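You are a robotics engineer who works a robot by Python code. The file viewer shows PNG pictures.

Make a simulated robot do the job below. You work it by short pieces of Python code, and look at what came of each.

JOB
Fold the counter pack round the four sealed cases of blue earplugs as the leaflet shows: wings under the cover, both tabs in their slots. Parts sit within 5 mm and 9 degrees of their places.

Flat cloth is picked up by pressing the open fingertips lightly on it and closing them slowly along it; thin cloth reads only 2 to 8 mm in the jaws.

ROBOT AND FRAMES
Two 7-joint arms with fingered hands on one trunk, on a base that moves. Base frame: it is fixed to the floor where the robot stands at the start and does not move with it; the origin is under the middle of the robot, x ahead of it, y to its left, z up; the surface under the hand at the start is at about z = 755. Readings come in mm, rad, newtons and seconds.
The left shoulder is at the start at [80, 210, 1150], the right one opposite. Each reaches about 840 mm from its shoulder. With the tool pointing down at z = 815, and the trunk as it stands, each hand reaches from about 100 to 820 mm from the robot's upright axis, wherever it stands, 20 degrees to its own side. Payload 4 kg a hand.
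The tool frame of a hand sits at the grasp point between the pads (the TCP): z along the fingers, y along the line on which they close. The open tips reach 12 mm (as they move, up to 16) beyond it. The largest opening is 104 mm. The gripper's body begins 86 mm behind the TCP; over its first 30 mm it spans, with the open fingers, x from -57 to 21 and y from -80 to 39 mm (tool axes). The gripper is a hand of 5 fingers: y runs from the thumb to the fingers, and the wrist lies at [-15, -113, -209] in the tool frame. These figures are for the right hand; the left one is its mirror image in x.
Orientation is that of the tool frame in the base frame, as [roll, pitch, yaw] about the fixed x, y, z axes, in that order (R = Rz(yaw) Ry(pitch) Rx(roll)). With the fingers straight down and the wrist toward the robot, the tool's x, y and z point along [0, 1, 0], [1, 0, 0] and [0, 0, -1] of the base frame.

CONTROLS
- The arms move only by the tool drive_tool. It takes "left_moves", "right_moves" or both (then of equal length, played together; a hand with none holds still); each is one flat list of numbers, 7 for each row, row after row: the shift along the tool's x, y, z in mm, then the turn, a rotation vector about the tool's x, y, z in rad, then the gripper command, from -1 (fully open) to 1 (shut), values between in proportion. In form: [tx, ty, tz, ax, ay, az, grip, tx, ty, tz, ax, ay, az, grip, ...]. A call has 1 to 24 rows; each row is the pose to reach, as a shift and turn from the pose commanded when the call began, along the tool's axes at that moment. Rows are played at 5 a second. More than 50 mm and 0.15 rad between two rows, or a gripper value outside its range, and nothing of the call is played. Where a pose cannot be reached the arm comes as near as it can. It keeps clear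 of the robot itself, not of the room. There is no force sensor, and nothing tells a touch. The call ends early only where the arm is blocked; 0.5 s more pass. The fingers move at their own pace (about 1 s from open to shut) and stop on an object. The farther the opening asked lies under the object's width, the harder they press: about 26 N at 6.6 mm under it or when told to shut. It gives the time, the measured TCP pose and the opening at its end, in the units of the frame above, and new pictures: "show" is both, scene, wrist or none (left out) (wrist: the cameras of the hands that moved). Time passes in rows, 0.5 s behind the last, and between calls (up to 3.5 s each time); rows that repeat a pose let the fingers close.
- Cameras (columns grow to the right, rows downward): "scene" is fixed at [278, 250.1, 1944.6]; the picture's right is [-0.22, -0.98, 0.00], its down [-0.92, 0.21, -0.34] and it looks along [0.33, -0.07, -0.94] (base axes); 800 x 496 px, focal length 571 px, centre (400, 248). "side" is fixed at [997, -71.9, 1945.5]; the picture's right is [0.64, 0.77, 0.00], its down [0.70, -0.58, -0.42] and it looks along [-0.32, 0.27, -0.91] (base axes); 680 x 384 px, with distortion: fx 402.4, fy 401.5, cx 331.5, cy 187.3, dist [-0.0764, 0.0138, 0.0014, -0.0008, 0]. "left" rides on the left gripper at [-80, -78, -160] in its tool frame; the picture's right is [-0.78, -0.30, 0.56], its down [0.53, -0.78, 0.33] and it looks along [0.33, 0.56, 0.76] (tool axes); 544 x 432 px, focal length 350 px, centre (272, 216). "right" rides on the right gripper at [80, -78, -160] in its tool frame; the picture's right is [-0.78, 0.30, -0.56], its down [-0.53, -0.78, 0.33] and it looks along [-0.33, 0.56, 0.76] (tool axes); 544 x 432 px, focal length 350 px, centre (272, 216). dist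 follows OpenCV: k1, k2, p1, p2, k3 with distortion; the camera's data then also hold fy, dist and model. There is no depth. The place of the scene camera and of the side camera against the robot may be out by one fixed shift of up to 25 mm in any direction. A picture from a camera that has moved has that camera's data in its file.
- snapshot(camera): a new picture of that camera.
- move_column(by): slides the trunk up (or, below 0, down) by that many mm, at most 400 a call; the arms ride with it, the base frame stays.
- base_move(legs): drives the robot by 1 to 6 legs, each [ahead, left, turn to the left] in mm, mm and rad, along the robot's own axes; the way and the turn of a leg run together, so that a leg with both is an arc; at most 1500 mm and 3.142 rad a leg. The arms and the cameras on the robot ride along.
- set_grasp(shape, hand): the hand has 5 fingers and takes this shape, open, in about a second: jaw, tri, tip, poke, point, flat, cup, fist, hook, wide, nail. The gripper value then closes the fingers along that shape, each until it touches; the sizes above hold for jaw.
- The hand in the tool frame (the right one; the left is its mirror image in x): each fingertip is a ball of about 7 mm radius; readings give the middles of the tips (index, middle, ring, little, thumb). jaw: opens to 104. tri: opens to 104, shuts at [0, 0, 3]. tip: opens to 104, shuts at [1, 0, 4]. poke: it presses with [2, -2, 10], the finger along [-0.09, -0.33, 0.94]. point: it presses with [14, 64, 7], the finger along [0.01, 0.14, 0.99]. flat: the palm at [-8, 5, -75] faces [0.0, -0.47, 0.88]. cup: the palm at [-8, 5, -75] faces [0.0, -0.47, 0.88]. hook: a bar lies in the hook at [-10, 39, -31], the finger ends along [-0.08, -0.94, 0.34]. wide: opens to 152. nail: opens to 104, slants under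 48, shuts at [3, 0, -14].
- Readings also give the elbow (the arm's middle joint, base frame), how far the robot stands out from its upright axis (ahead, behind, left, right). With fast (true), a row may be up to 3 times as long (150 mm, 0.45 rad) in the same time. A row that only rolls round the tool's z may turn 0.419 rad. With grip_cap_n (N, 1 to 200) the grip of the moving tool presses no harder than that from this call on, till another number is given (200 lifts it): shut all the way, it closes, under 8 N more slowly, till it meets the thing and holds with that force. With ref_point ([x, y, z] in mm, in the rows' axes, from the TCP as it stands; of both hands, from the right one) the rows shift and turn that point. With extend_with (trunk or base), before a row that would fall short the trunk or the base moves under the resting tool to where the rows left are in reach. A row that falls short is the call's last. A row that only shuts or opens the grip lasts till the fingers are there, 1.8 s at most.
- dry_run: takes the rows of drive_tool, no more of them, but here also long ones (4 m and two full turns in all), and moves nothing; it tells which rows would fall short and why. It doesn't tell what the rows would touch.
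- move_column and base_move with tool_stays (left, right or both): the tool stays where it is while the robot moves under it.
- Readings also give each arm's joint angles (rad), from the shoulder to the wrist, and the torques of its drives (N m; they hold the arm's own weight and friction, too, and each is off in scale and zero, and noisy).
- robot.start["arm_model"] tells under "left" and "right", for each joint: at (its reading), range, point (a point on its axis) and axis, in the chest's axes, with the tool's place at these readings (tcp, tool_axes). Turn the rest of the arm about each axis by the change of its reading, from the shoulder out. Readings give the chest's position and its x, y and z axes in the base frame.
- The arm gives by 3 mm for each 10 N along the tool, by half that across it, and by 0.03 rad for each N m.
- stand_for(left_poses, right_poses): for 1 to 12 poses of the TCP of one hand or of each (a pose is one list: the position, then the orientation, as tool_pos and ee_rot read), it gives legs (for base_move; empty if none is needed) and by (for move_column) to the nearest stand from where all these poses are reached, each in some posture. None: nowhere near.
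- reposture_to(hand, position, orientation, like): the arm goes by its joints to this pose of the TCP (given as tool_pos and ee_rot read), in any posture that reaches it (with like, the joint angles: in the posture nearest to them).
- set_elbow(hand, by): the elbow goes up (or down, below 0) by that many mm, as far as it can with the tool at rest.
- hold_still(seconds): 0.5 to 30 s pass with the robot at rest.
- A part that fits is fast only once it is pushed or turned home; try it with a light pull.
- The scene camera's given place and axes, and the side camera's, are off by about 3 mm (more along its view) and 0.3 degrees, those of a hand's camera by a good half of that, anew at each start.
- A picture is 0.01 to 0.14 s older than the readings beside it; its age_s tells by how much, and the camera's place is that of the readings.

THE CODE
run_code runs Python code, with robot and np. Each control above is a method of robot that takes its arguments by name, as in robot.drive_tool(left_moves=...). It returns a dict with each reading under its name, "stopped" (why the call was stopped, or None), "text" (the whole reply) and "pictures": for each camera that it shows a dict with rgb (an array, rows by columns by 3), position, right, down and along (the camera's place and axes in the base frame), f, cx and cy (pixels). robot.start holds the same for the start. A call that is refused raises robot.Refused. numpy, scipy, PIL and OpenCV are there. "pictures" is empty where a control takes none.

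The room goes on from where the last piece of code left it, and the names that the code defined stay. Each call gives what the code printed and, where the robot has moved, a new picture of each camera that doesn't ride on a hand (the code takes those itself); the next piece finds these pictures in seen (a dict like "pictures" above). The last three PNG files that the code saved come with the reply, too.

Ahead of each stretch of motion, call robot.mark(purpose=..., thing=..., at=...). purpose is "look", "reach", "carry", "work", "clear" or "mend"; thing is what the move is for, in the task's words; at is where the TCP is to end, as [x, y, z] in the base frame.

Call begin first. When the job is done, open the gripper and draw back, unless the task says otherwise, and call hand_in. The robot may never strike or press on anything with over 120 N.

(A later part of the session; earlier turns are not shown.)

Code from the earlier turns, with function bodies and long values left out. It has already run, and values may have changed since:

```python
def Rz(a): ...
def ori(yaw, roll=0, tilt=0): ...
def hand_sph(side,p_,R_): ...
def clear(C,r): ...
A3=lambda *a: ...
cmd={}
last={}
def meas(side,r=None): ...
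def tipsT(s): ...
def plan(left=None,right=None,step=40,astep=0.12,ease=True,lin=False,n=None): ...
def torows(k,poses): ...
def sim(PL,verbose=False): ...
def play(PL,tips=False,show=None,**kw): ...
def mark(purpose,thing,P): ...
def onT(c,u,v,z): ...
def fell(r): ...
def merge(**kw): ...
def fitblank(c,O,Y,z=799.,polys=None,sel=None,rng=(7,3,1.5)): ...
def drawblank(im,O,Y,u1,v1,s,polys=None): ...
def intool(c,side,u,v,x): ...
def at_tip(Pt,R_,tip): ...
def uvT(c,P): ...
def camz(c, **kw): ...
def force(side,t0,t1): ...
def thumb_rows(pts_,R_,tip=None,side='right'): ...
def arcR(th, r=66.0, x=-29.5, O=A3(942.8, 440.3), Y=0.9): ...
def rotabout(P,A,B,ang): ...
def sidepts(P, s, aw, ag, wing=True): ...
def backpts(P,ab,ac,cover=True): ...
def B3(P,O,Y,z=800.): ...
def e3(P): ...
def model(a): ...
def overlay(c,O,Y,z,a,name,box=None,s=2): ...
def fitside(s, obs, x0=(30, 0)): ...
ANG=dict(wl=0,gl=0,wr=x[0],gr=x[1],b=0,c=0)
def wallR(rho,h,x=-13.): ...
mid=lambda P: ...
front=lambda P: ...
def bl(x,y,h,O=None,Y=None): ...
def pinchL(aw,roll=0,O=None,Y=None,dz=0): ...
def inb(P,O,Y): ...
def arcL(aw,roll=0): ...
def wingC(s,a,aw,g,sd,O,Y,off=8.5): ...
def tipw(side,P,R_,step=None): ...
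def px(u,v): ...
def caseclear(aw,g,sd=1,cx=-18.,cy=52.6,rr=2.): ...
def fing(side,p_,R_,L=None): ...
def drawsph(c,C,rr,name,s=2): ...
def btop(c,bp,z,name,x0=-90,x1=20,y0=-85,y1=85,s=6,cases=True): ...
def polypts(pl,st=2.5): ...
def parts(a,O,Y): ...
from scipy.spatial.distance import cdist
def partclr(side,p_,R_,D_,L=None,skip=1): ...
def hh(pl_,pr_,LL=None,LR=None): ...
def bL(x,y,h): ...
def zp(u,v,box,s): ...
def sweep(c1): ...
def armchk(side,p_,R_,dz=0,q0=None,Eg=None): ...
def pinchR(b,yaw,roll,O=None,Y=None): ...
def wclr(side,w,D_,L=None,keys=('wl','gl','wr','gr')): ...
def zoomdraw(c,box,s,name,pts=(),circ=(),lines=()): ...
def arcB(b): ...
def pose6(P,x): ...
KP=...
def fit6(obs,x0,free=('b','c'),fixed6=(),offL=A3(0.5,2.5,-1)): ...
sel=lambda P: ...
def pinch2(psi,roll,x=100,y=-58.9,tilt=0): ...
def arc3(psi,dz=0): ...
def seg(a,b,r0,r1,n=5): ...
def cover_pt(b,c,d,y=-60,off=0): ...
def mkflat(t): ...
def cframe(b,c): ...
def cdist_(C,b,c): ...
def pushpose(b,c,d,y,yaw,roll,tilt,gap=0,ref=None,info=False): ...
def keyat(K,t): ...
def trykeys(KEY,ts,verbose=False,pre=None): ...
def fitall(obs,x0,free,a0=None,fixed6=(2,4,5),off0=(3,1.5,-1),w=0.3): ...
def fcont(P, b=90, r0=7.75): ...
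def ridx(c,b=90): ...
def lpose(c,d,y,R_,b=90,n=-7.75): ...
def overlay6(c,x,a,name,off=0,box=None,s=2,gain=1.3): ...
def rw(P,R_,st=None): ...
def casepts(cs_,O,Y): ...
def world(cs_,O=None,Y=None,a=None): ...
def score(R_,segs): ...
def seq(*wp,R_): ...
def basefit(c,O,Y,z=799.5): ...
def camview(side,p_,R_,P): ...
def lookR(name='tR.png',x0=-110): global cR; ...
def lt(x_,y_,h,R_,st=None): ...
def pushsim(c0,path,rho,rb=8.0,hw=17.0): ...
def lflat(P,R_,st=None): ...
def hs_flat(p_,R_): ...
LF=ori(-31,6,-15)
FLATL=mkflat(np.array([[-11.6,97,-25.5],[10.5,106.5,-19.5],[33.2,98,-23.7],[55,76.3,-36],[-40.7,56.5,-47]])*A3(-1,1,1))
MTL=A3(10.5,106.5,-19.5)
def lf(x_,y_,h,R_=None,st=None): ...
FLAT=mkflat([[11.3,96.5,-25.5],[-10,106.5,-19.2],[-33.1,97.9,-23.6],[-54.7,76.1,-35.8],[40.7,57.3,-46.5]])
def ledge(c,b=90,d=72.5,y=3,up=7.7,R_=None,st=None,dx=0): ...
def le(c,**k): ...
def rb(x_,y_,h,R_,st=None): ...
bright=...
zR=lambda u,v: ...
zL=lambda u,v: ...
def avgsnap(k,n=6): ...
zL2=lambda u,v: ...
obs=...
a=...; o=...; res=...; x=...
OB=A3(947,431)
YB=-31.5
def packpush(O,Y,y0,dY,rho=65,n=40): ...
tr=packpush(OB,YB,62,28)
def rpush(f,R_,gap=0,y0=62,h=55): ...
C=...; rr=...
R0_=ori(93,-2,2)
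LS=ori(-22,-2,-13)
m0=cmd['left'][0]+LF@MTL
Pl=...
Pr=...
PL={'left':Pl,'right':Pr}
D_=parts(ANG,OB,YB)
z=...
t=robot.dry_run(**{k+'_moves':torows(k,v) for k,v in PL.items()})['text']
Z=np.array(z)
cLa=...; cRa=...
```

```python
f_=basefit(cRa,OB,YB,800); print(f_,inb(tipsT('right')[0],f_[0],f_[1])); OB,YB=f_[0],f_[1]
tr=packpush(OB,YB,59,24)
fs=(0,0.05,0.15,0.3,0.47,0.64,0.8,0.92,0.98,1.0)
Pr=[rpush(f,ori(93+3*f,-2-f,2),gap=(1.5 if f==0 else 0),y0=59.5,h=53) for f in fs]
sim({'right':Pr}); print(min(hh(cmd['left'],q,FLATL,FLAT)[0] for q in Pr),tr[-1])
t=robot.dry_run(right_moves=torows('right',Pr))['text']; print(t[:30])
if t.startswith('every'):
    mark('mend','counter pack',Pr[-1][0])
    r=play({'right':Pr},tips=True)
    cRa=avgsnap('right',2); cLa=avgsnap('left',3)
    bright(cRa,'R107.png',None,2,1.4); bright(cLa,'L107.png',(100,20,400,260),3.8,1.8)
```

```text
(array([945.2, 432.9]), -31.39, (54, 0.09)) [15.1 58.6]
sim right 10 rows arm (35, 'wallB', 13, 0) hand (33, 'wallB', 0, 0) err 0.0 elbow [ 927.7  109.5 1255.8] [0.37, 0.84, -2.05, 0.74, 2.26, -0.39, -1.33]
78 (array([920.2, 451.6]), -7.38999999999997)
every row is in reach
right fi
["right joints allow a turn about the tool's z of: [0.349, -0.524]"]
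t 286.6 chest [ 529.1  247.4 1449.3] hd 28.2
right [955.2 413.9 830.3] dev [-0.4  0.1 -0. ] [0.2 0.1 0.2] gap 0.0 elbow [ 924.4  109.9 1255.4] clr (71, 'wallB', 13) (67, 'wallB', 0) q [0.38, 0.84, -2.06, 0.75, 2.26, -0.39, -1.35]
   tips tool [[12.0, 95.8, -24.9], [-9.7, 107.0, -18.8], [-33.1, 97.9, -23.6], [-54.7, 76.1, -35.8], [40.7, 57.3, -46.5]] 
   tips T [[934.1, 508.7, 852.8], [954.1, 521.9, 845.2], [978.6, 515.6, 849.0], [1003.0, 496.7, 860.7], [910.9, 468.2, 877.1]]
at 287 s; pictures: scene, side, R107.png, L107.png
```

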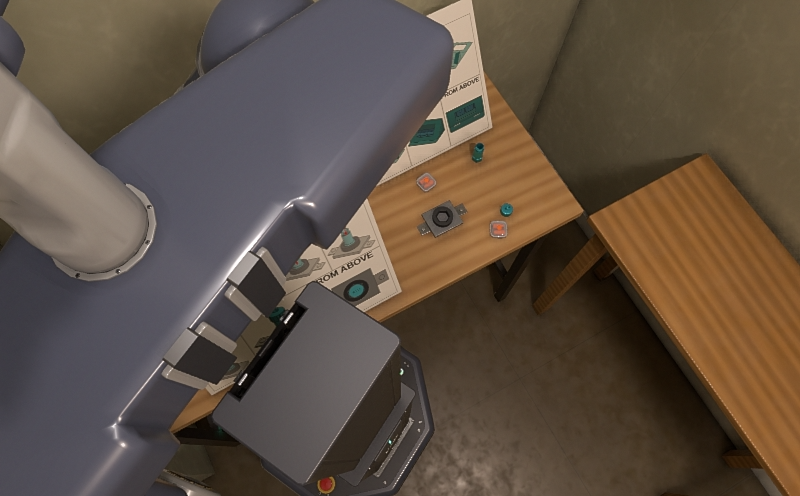

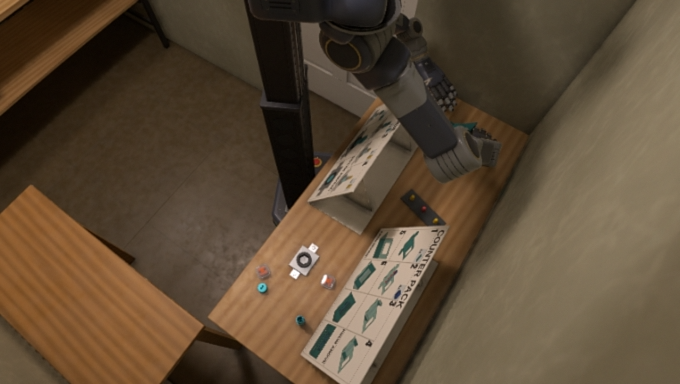

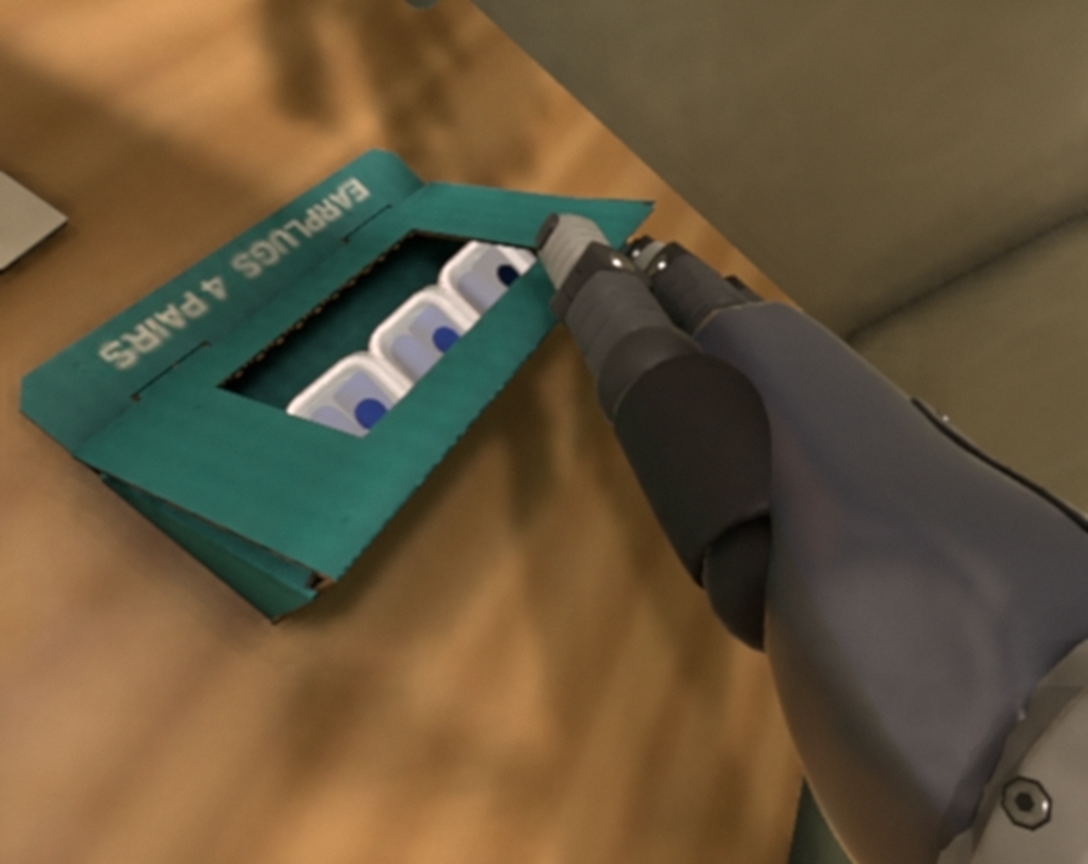

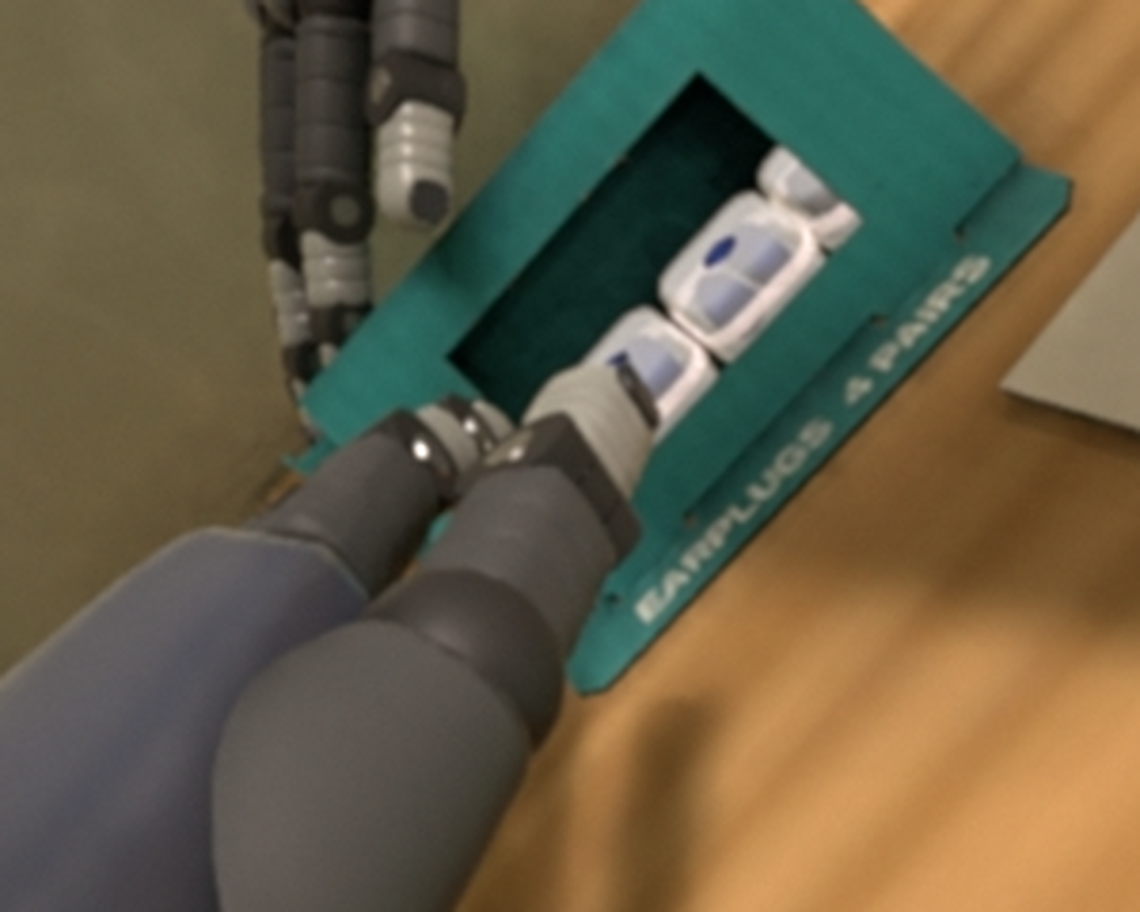

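```python
zL3=lambda u,v:(100+u/3.8-0.5,20+v/3.8-0.5)
KP['bFL1']=lambda a:A3(-85.2,68.5,0); KP['bFL2']=lambda a:A3(-79,74.6,0)
obs=[('R',cRa,'hR',px(273,622)),('R',cRa,'tR',px(333,583)),('R',cRa,'tL',px(654,202)),('R',cRa,'cR',px(74,455)),('R',cRa,'cL',px(428,183)),('R',cRa,'rtop',px(315,597)),('R',cRa,'wfR',px(218,386)),('R',cRa,'wnR',px(364,437)),('R',cRa,'wfL',px(411,229)),('R',cRa,'bFR1',px(22,380)),('R',cRa,'bFR2',px(19,410)),('R',cRa,'bFL1',px(370,150)),('R',cRa,'bFL2',px(391,153)),
('L',cLa,'cR',zL3(1024,160)),('L',cLa,'wnR',zL3(699,70)),('L',cLa,'wnL',zL3(446,357)),('L',cLa,'wfR',zL3(864,218)),('L',cLa,'bFR2',zL3(1072,178)),('L',cLa,'bFL2',zL3(564,668)),('L',cLa,'bFL1',zL3(590,694)),('L',cLa,'tL',zL3(301,402)),('L',cLa,'ltop',zL3(280,459))]
x,a,o,res=fitall(obs,[920,450,800,-5,0,0],('b','c','wr','wl'),a0=ANG,off0=(2,1.5,-1),w=1.0); print(x,a,o,res)
OB,YB=x[:2].copy(),x[3]; ANG.update(a); oL=o
f_=basefit(cRa,OB,YB,800); fl=basefit(cLa,OB+o[:2],YB); print(f_,fl)
btop(cRa,f_,817.5,'tR.png',x0=-60,x1=15,y0=-85,y1=85,s=6); btop(cLa,fl,817.5,'tL.png',x0=-60,x1=15,y0=-85,y1=85,s=6)
for uv in ((370,412),(447,339),(508,274)): print(inb(onT(cRa,*px(*uv),817.5),f_[0],f_[1]))
print(inb(onT(cLa,*zL3(720,249),817.5),fl[0],fl[1]))
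```

```text
[918.  447.3 800.   -6.8   0.    0. ] {'wl': 77.3, 'gl': 95, 'wr': 86.0, 'gr': 89, 'b': 90.2, 'c': 134.3} [3.7 2.  0.5] [1.1 3.9 4.  0.5 0.3 1.  2.8 2.3 0.4 0.2 1.5 1.4 2.3 1.3 0.3 1.9 0.5 1.3 8.  2.9 1.7 0.7]
(array([918. , 447.1]), -7.09, (54, 0.06)) (array([922.1, 449.4]), -7.05, (52, 0.1))
[-19.4 -19.8]
[-18.7  17.2]
[-19.6  55.3]
[-17.9 -21.4]
at 287 s; pictures: tR.png, tL.png
```

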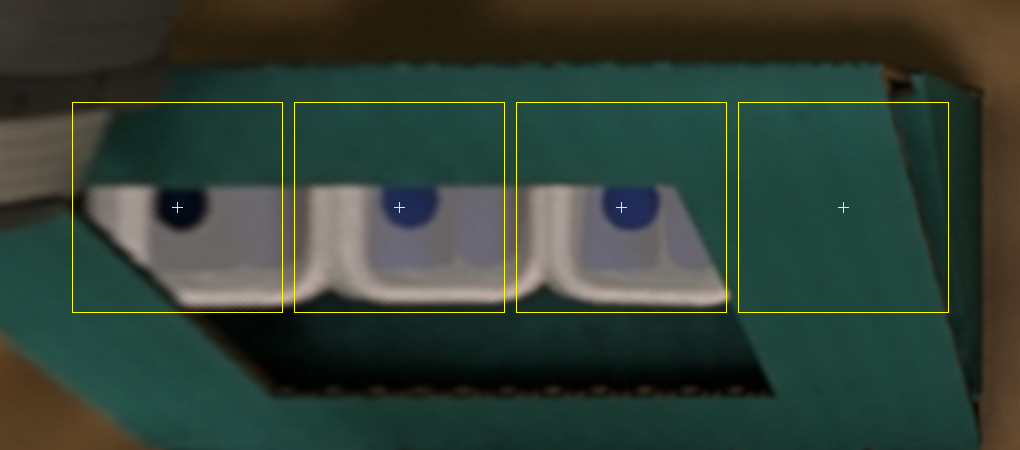

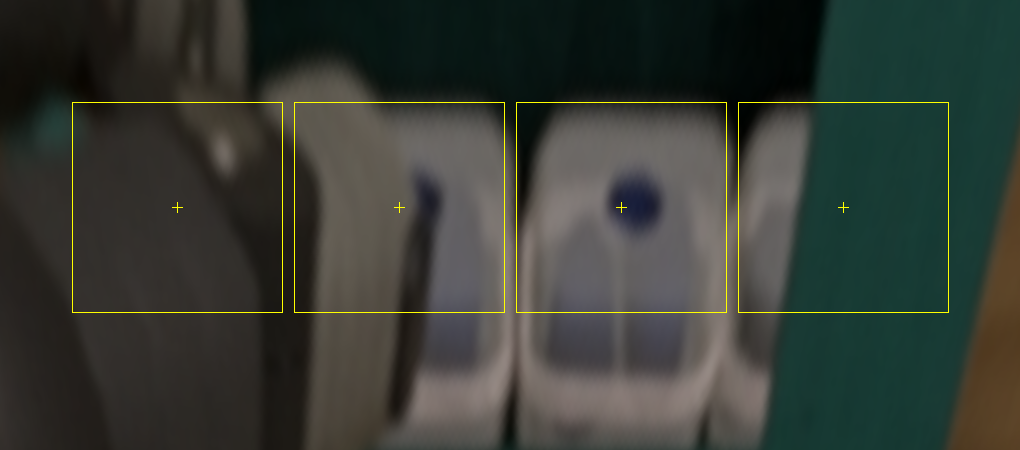

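```python
OB,YB=A3(918,447.2),-7.05; ITL=A3(-11.8,96.7,-25.2)
def li(x_,y_,h,R_,st=None): return (bl(x_,y_,h)-R_@ITL,R_,-1.0)+((st,) if st else ())
def rm(x_,y_,h,R_,st=None): return (bl(x_,y_,h)-R_@A3(-10,106.5,-19.2),R_,-1.0)+((st,) if st else ())
out=[]
for yaw in (-10,-14,-18,-22):
    for roll in (-14,-8,-2,4):
        for tilt in (-5,-13):
            R_=ori(yaw,roll,tilt); z=[]
            for y_ in (97,79):
                w=li(-11,y_,39,R_); e,ac,el,q=armchk('left',*w[:2]); z.append((float(e),ac[:2],clear(*hs_flat(*w[:2]))[:2]))
            C,rr=fing('left',*w[:2],FLATL); D_=parts(dict(ANG,wl=92,gl=88),OB,YB); dm=min((cdist(C[3:],D_[k]).min(1)-rr[3:]).min() for k in ('wl','gl','c','b'))
            out.append((min(min(v[1][0],v[2][0]) for v in z)-10*max(v[0] for v in z),yaw,roll,tilt,z,round(dm,1)))
out.sort(key=lambda v:-v[0])
for v in out[:8]: print(v)
out=[]
for yaw in (82,88,94,100):
    for roll in (2,8,14):
        for tilt in (-2,4,9):
            R_=ori(yaw,roll,tilt); w=rm(-16,-83,12,R_); e,ac,el,q=armchk('right',*w[:2]); h_=clear(*hand_sph('right',*w[:2])); C,rr=fing('right',*w[:2],FLAT); f3=clear(C,rr)
            out.append((min(ac[0],h_[0],f3[0])-10*e,yaw,roll,tilt,float(e),ac[:2],h_[:2],f3[:2],np.round([inb(C[i],OB,YB)[1] for i in (0,28)],1),round((C[:,2]-rr).min()-800,1)))
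out.sort(key=lambda v:-v[0])
for v in out[:8]: print(v)
```

```text
(39.0, -22, -14, -5, [(0.0, (41, 'wallL'), (39, 'wallL')), (0.0, (59, 'wallL'), (40, 'K'))], np.float64(2.8))
(36.0, -18, -8, -5, [(0.0, (37, 'wallL'), (36, 'wallL')), (0.0, (55, 'wallL'), (38, 'K'))], np.float64(2.7))
(32.0, -14, -2, -5, [(0.0, (34, 'wallL'), (32, 'wallL')), (0.0, (52, 'wallL'), (37, 'K'))], np.float64(2.6))
(31.0, -22, -14, -13, [(0.0, (33, 'wallL'), (31, 'wallL')), (0.0, (51, 'wallL'), (46, 'K'))], np.float64(2.2))
(30.0, -18, -14, -13, [(0.0, (49, 'wallL'), (48, 'wallL')), (0.0, (67, 'wallL'), (30, 'K'))], np.float64(1.4))
(29.0, -18, -8, -13, [(0.0, (31, 'wallL'), (29, 'wallL')), (0.0, (49, 'wallL'), (43, 'K'))], np.float64(2.1))
(28.0, -10, 4, -5, [(0.0, (30, 'wallL'), (28, 'wallL')), (0.0, (48, 'wallL'), (38, 'K'))], np.float64(2.5))
(28.0, -14, -8, -13, [(0.0, (47, 'wallL'), (45, 'K')), (0.0, (65, 'wallL'), (28, 'K'))], np.float64(1.3))
(np.float64(56.0), 100, 8, 4, 0.0, (58, 'C'), (58, 'C'), (56, 'Ks1'), array([-98.8, -84.2]), np.float64(5.0))
(np.float64(53.0), 100, 2, 9, 0.3, (68, 'C'), (59, 'K'), (56, 'Ks1'), array([-97.9, -83.6]), np.float64(5.0))
(np.float64(50.0), 94, 2, 4, 0.0, (60, 'C'), (51, 'K'), (50, 'Ks1'), array([-96.5, -86.7]), np.float64(5.0))
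(np.float64(49.0), 100, 2, 4, 0.0, (49, 'C'), (53, 'C'), (58, 'Ks1'), array([-98.5, -84.1]), np.float64(5.0))
(np.float64(49.0), 100, 8, 9, 0.3, (75, 'C'), (52, 'K'), (55, 'Ks1'), array([-98.4, -83.5]), np.float64(5.0))
(np.float64(49.0), 100, 14, 4, 0.4, (56, 'K'), (53, 'Ks2'), (55, 'Ks1'), array([-99. , -84.3]), np.float64(5.0))
(np.float64(46.0), 100, 14, 9, 0.1, (52, 'K'), (47, 'K'), (54, 'Ks1'), array([-98.8, -83.4]), np.float64(5.0))
(np.float64(42.0), 88, 2, -2, 0.1, (43, 'K'), (44, 'K'), (45, 'Ks1'), array([-95. , -89.7]), np.float64(5.0))
at 287 s; pictures: none, as the robot has not moved
```

```python
LW=ori(-20,-10,-6); RW_=ori(96,6,4)
Pr=plan(right=[rm(38,66,52,ori(95,-2,2),14),rm(42,-40,54,ori(95,2,3),42),rm(30,-100,44,RW_,30),rm(-10,-102,22,RW_,26),rm(-16,-90,13,RW_,12),rm(-16,-85.2,12.5,RW_,5)])['right']
n=len(Pr)
Pl=plan(left=[li(-70,98,56,ori(-21,-6,-10),20),li(-20,104,42,LW,16),li(-11,97,39.5,LW,8)],n=n)['left']
PL=merge(left=(0,Pl),right=(0,Pr)); D_=parts(ANG,OB,YB)
z=[(min([v[0] for v in partclr('left',l[0],l[1],D_,FLATL,0).values()]+[15]),min([v[0] for v in partclr('right',q[0],q[1],D_,FLAT,0).values()]+[15]),hh(l,q,FLATL,FLAT)[0],clear(*hs_flat(*l[:2]))[0],clear(*hand_sph('right',*q[:2]))[0],clear(*fing('right',*q[:2],FLAT))[0]) for l,q in zip(PL['left'],PL['right'])]; print(z)
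sim(PL); t=robot.dry_run(**{k+'_moves':torows(k,v) for k,v in PL.items()})['text']; print(t[:150])
```

```text
[(15, 9, 87, 28, 66, 94), (15, 11, 94, 20, 67, 93), (15, 11, 117, 12, 73, 96), (15, 13, 151, 7, 84, 101), (15, 15, 182, 6, 53, 102), (15, 15, 204, 10, 32, 103), (15, 15, 196, 17, 38, 85), (15, 15, 183, 24, 49, 67), (12, 11, 171, 27, 51, 58), (9, 6, 161, 30, 51, 54), (6, 3, 155, 33, 52, 53)]
sim left 11 rows arm (7, 'wallL', 13, 4) hand (6, 'wallL', 0, 4) err 0.0 elbow [ 493.1  459.3 1148.9] [-0.28, 0.04, 0.45, 0.96, 0.95, -0.64, -1.75]
sim right 11 rows arm (33, 'C', 13, 5) hand (32, 'C', 0, 5) err 0.0 elbow [ 895.7  -21.2 1258.2] [0.99, 0.83, -2.54, 1.16, 2.09, -0.03, -1.49]
every row is in reach
left fingertips at the last pose, as now bent (base frame): [[738.0, 772.0, 840.0], [750.0, 794.0, 839.0], [742.0, 815.0, 847.0]
at 287 s; pictures: scene, side
```

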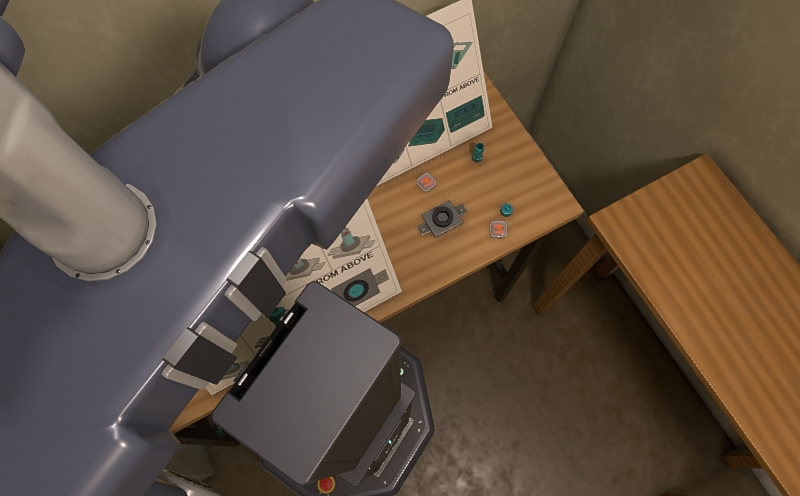

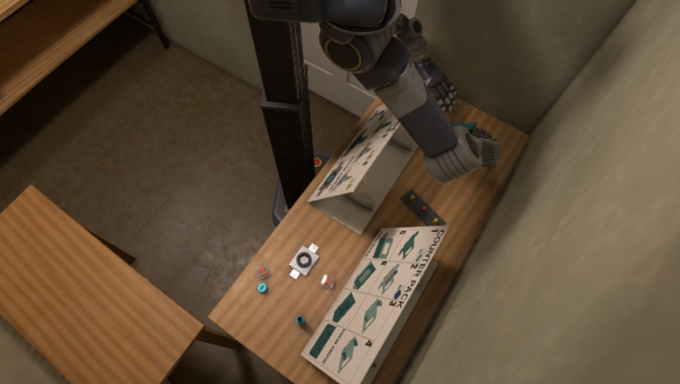

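```python
LW=ori(-19,-11,-6)
Pl=plan(left=[li(-75,72,60,ori(-19,-11,-8),16),li(-38,95,48,ori(-17,-11,-6),16),li(-17,100,41,LW,12),li(-11,96.5,39.5,LW,6)],n=n)['left']
PL=merge(left=(0,Pl),right=(0,Pr))
z=[(min([v[0] for v in partclr('left',l[0],l[1],D_,FLATL,0).values()]+[15]),min([v[0] for v in partclr('right',q[0],q[1],D_,FLAT,0).values()]+[15]),hh(l,q,FLATL,FLAT)[0],clear(*hs_flat(*l[:2]))[0],clear(*hand_sph('right',*q[:2]))[0]) for l,q in zip(PL['left'],PL['right'])]; print(z)
sim(PL); t=robot.dry_run(**{k+'_moves':torows(k,v) for k,v in PL.items()})['text']; print(t[:30]); Z=np.array(z)
if t.startswith('every') and Z[:,0].min()>=5 and Z[:-1,1].min()>=5 and Z[:,3:].min()>22:
    mark('reach','left side wall of the counter pack',Pl[-1][0])
    r=play(PL,tips=True)
    cRa=avgsnap('right',2); cLa=avgsnap('left',2)
    bright(cRa,'R108.png',None,2,1.4); bright(cLa,'L108.png',None,2,1.6)
    print(basefit(cRa,OB,YB,800),inb(tipsT('left')[0],OB,YB),inb(tipsT('right')[1],OB,YB))
```

```text
[(15, 9, 83, 43, 66), (15, 11, 88, 51, 67), (15, 11, 104, 56, 73), (15, 13, 134, 54, 84), (15, 15, 164, 51, 53), (15, 15, 190, 48, 32), (13, 15, 184, 44, 38), (10, 15, 176, 38, 49), (9, 11, 167, 37, 51), (8, 6, 159, 38, 51), (6, 3, 154, 41, 52)]
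sim left 11 rows arm (38, 'wallL', 13, 8) hand (37, 'wallL', 0, 8) err 0.0 elbow [ 486.   458.8 1149.1] [-0.22, 0.01, 0.34, 0.98, 0.97, -0.6, -1.72]
sim right 11 rows arm (33, 'C', 13, 5) hand (32, 'C', 0, 5) err 0.0 elbow [ 895.7  -21.2 1258.2] [0.99, 0.83, -2.54, 1.16, 2.09, -0.03, -1.49]
every row is in reach
left fin
["left joints allow a turn about the tool's z of: [2.443, -0.349]", "right joints allow a turn about the tool's z of: [0.0, -2.967]"]
t 289.3 chest [ 529.3  246.8 1448.4] hd 28.2
left [834.6 590.6 808.4] dev [-1.   0.3  1.4] [-0.2  0.  -0.1] gap 0.0 elbow [ 482.4  456.1 1148.6] clr (43, 'wallL', 13) (40, 'wallL', 0) q [-0.22, 0.01, 0.34, 0.99, 0.97, -0.6, -1.72]
   tips tool [[-12.2, 96.5, -24.8], [11.0, 105.6, -19.5], [32.1, 98.2, -23.9], [55.2, 76.6, -36.1], [-40.7, 55.7, -47.7]] 
   tips T [[917.7, 544.4, 840.5], [934.1, 563.9, 840.6], [932.8, 585.4, 848.1], [917.5, 612.2, 862.0], [867.1, 527.7, 853.3]]
right [893.8 255.8 800.2] dev [-1.2 -1.   0.4] [-0.   0.  -0.2] gap 0.0 elbow [ 897.9  -21.9 1260.6] clr (62, 'C', 12) (50, 'K', 8) q [0.99, 0.84, -2.56, 1.17, 2.02, -0.01, -1.41]
   tips tool [[12.0, 95.8, -24.9], [-9.7, 107.0, -18.8], [-33.1, 97.9, -23.6], [-54.7, 76.1, -35.8], [40.7, 57.3, -46.5]] 
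   tips T [[869.5, 351.0, 816.9], [890.4, 364.1, 812.4], [914.0, 357.9, 820.2], [936.2, 339.3, 836.1], [842.6, 310.9, 838.1]]
(array([917.8, 446.7]), -6.94, (48, 0.04)) [-12.3  96.4] [-17.1 -85.9]
at 289 s; pictures: scene, side, R108.png, L108.png
```

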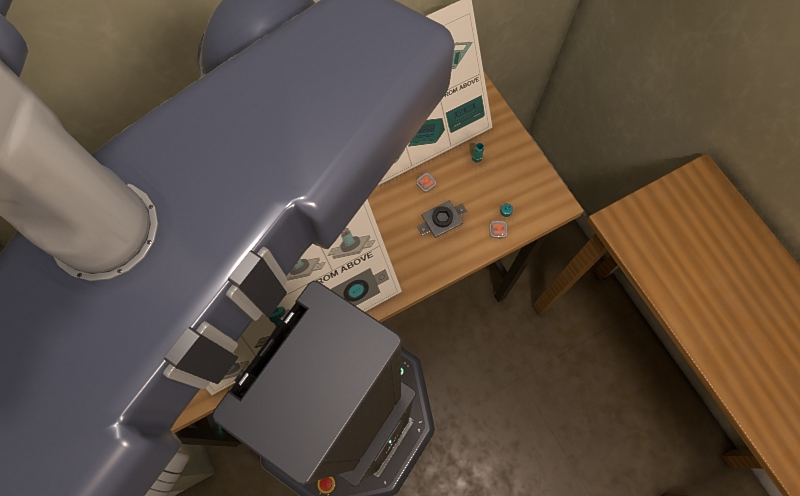

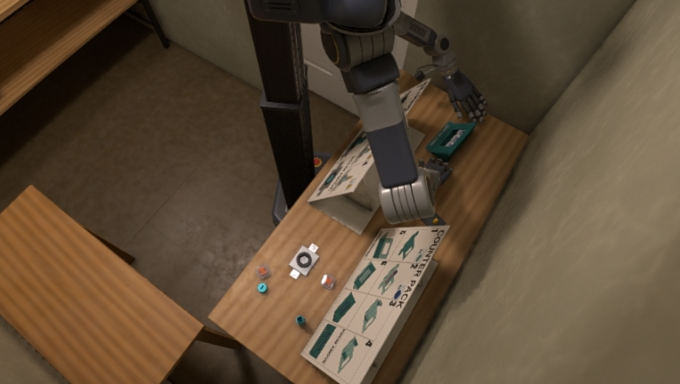

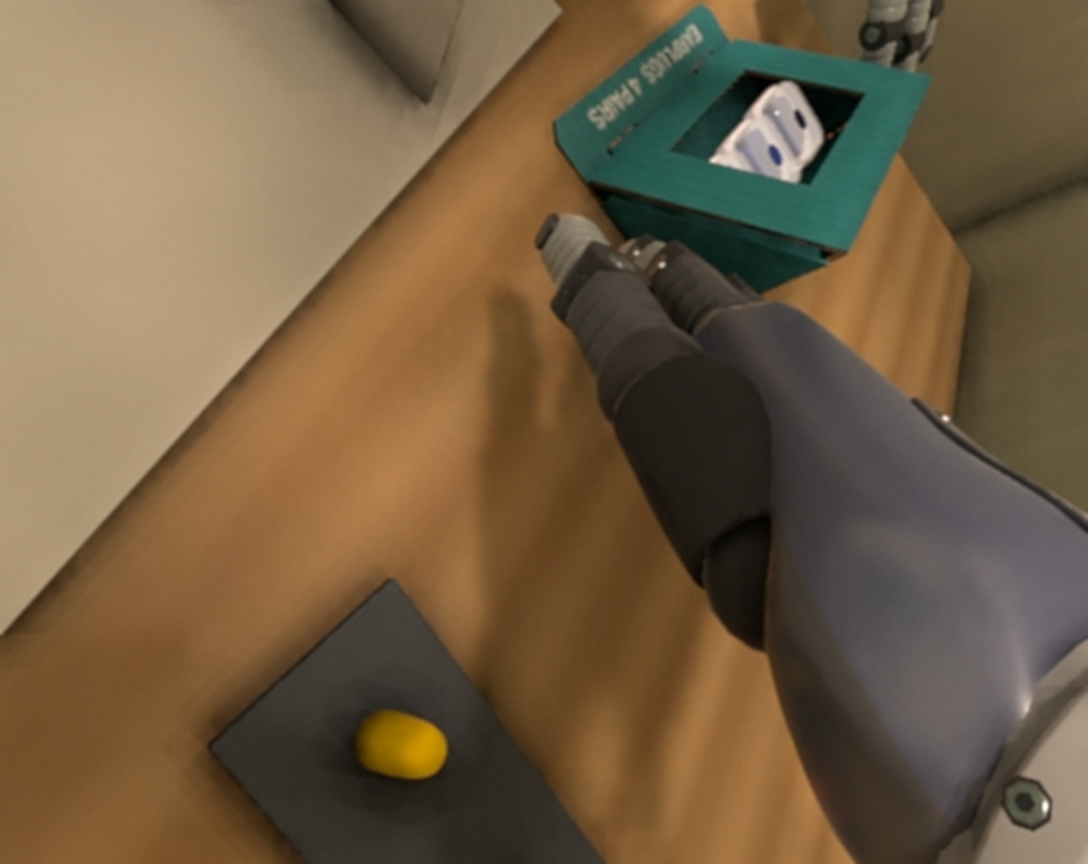

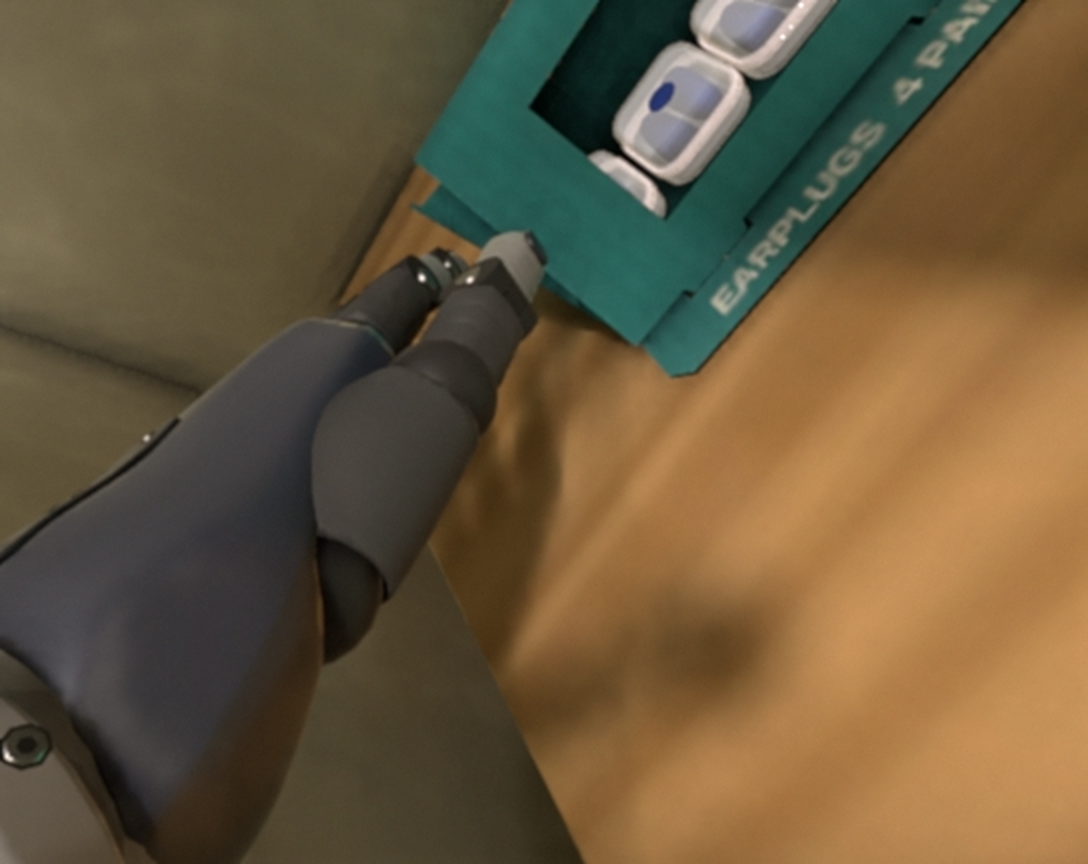

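```python
import inspect
cL0=avgsnap('left'); cR0=avgsnap('right')
bright(cL0,'L0.png',None,2,1.5); bright(cR0,'R0.png',None,2,1.5)
print(list(KP))
```

```text
['sRfr', 'sRbr', 'sRbl', 'sRfl', 'sLbr', 'sLfl', 'sLfr', 'sLbl', 'rtop', 'ltop', 'rtip', 'ltip', 'rnear', 'lnear', 'hR', 'hL', 'cL', 'cR', 'wnL', 'wnR', 'wfL', 'wfR', 'tL', 'tR', 'bFR1', 'bFR2', 'bFL1', 'bFL2']
at 289 s; pictures: L0.png, R0.png
```

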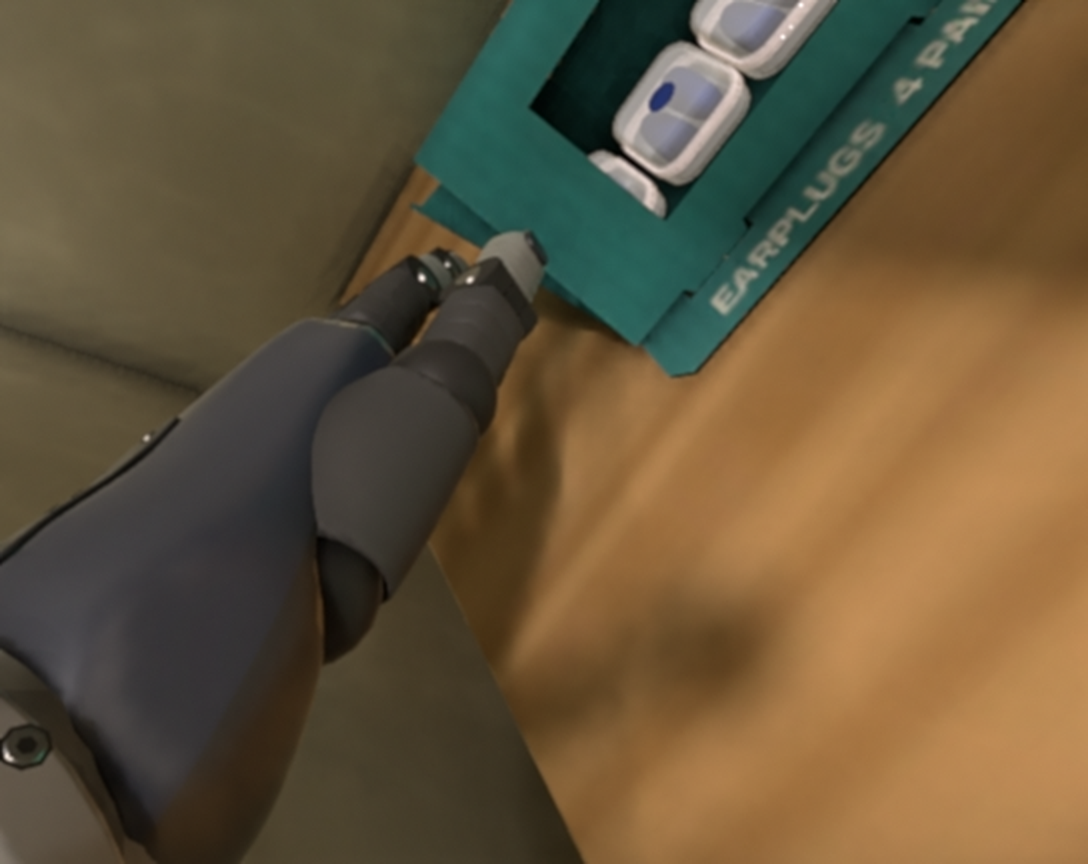

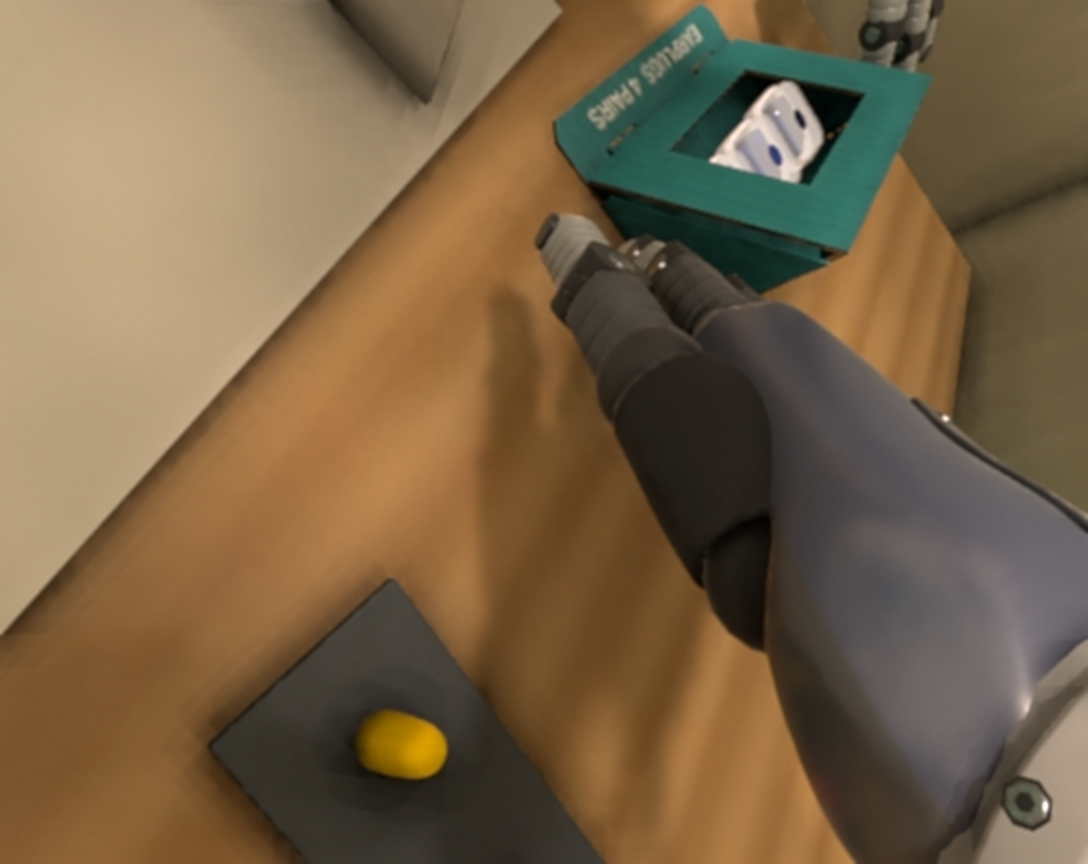

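```python
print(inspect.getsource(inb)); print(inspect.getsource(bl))
for s in ('left','right'): print(s, np.round([inb(t) for t in tipsT(s)],1).tolist())
for y in (96.4,90,84,80,78):
    p_,R_,_=li(-12,y,40,LW)
    a=dict(ANG); a['wl']=max(77.3,np.degrees(np.arctan2(40,y-7.8-74.6)))
    print(y,round(a['wl'],1),partclr('left',p_,R_,parts(a,OB,YB),FLATL),clear(*hand_sph('left',p_,R_)))
PL=plan(left=[li(-12,91,40,LW,6),li(-12,81,40,LW,2.5)],right=[rm(-17,-83.4,12.4,RW_,1),rm(-17,-83.4,12.4,RW_)])
sim(PL); print(len(PL['left']))
print(robot.dry_run(**{k+'_moves':torows(k,v) for k,v in PL.items()})['text'][:300])
```

```text
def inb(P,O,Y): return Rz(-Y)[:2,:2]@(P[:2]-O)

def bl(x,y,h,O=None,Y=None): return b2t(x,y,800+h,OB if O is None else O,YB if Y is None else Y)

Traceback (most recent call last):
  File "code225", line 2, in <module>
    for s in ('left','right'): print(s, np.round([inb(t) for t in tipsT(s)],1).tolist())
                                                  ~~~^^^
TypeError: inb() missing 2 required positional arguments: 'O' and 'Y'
at 289 s; pictures: none, as the robot has not moved
```

```python
def tb(s): return np.round([np.r_[inb(t,OB,YB),t[2]-800] for t in tipsT(s)],1).tolist()
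for s in ('left','right'): print(s, tb(s))
for y in (96.4,90,84,80,78):
    p_,R_,_=li(-12,y,40,LW)
    a=dict(ANG); a['wl']=max(77.3,np.degrees(np.arctan2(40,y-7.8-74.6)))
    print(y,round(a['wl'],1),partclr('left',p_,R_,parts(a,OB,YB),FLATL),clear(*hand_sph('left',p_,R_)))
PL=plan(left=[li(-12,91,40,LW,6),li(-12,81,40,LW,2.5)],right=[rm(-17,-83.4,12.4,RW_,1),rm(-17,-83.4,12.4,RW_)])
sim(PL); print(len(PL['left']))
print(robot.dry_run(**{k+'_moves':torows(k,v) for k,v in PL.items()})['text'][:300])
```

```text
left [[-12.3, 96.4, 40.5], [1.6, 117.8, 40.6], [-2.3, 139.0, 48.1], [-20.8, 163.7, 62.0], [-60.4, 73.6, 53.3]]
right [[-36.4, -101.4, 16.9], [-17.1, -85.9, 12.4], [7.0, -89.1, 20.2], [31.3, -104.8, 36.1], [-58.1, -144.5, 38.1]]
96.4 77.3 {'wl': (6, 1), 'gl': (6, 1)} (41, 'wallL', 0)
90 79.2 {'wl': (1, 1), 'gl': (1, 1), 'c': (9, 1)} (47, 'K', 8)
84 87.7 {'wl': (1, 1), 'gl': (2, 1), 'b': (13, 1), 'c': (3, 1)} (41, 'K', 8)
80 93.4 {'wl': (2, 1), 'gl': (2, 1), 'b': (11, 1), 'c': (-1, 1)} (37, 'K', 8)
78 96.3 {'wl': (2, 1), 'gl': (2, 1), 'b': (10, 1), 'c': (-2, 1)} (35, 'K', 8)
sim left 5 rows arm (47, 'wallL', 13, 0) hand (38, 'K', 8, 4) err 0.0 elbow [ 474.2  456.5 1149.1] [-0.25, -0.03, 0.31, 1.02, 0.97, -0.56, -1.67]
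sim right 5 rows arm (63, 'C', 12, 0) hand (51, 'K', 8, 0) err 0.0 elbow [ 898.9  -18.7 1258.6] [0.97, 0.83, -2.55, 1.16, 2.03, -0.02, -1.41]
5
every row is in reach
left fingertips at the last pose, as now bent (base frame): [[739.0, 756.0, 840.0], [751.0, 779.0, 840.0], [743.0, 799.0, 848.0], [720.0, 821.0, 862.0], [696.0, 725.0, 852.0]]
right fingertips at the last pose, as now bent (base frame): [[741.0, 574.0, 816.0], [759.0, 592.0, 81
at 289 s; pictures: scene, side
```

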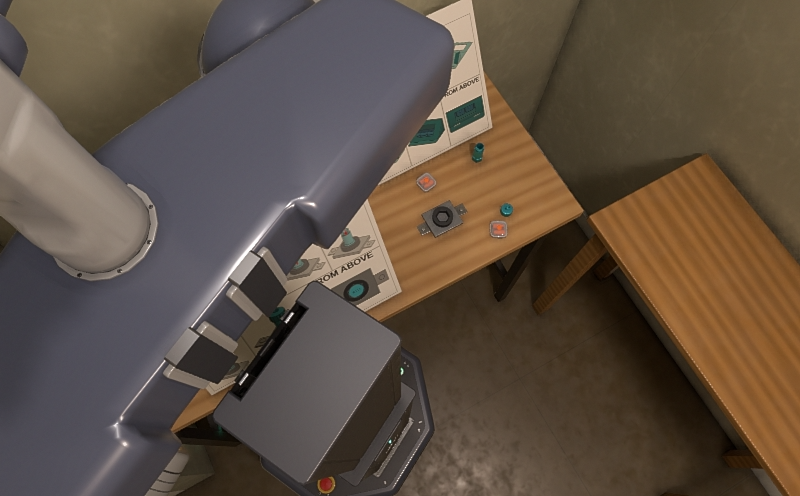

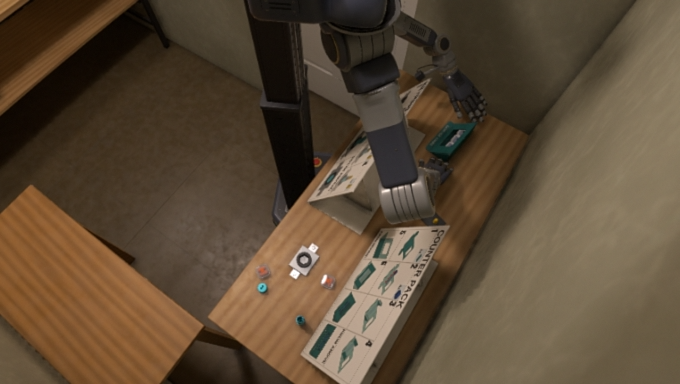

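```python
PL=plan(left=[li(-12,91,40,LW,3),li(-12,81,40,LW,1.8)],right=[rm(-17,-83.4,12.4,RW_,1),rm(-17,-83.4,12.4,RW_,1)])
print(len(PL['left']))
tq0={s:np.array(last['r'][[k for k in last['r'] if k.startswith(s) and 'torque' in k][0]]) for s in ('left','right')}
mark('work','left side wall of the counter pack',PL['left'][-1][0])
r=play(PL)
for s in ('left','right'):
    print(s,tb(s), force(s,tq0[s],r[[k for k in r if k.startswith(s) and 'torque' in k][0]]))
cL1=avgsnap('left'); cR1=avgsnap('right')
bright(cL1,'L1.png',(150,0,450,220),4,1.6); bright(cR1,'R1.png',(240,0,500,180),4,1.6)
```

```text
8
["left joints allow a turn about the tool's z of: [2.443, -0.349]", "right joints allow a turn about the tool's z of: [0.0, -2.967]"]
t 291.3 chest [ 529.1  246.7 1448.4] hd 28.2
left [832.  575.9 808.2] dev [-0.6  0.8  0.7] [-0.1 -0.   0.1] gap 96.0 elbow [ 470.4  455.5 1150. ] clr (58, 'wallL', 13) (39, 'K', 8) q [-0.25, -0.03, 0.31, 1.02, 0.98, -0.55, -1.67]
right [893.6 256.5 798.8] dev [-0.6 -2.1 -0.9] [ 0.   0.  -0.2] gap 0.0 elbow [ 896.7  -19.7 1261.2] clr (63, 'C', 12) (51, 'K', 8) q [0.98, 0.83, -2.56, 1.16, 2.02, -0.01, -1.41]
left [[-12.9, 84.0, 39.8], [0.9, 103.1, 40.4], [-3.1, 124.2, 47.9], [-21.6, 148.9, 61.9], [-61.0, 58.7, 53.0]] [ 1.2  1.2 -0.2]
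right [[-36.7, -100.7, 15.6], [-15.5, -87.2, 9.4], [6.7, -88.4, 18.9], [31.0, -104.1, 34.7], [-58.4, -143.8, 36.7]] [-0.2 -0.8  0.8]
at 291 s; pictures: scene, side, L1.png, R1.png
```

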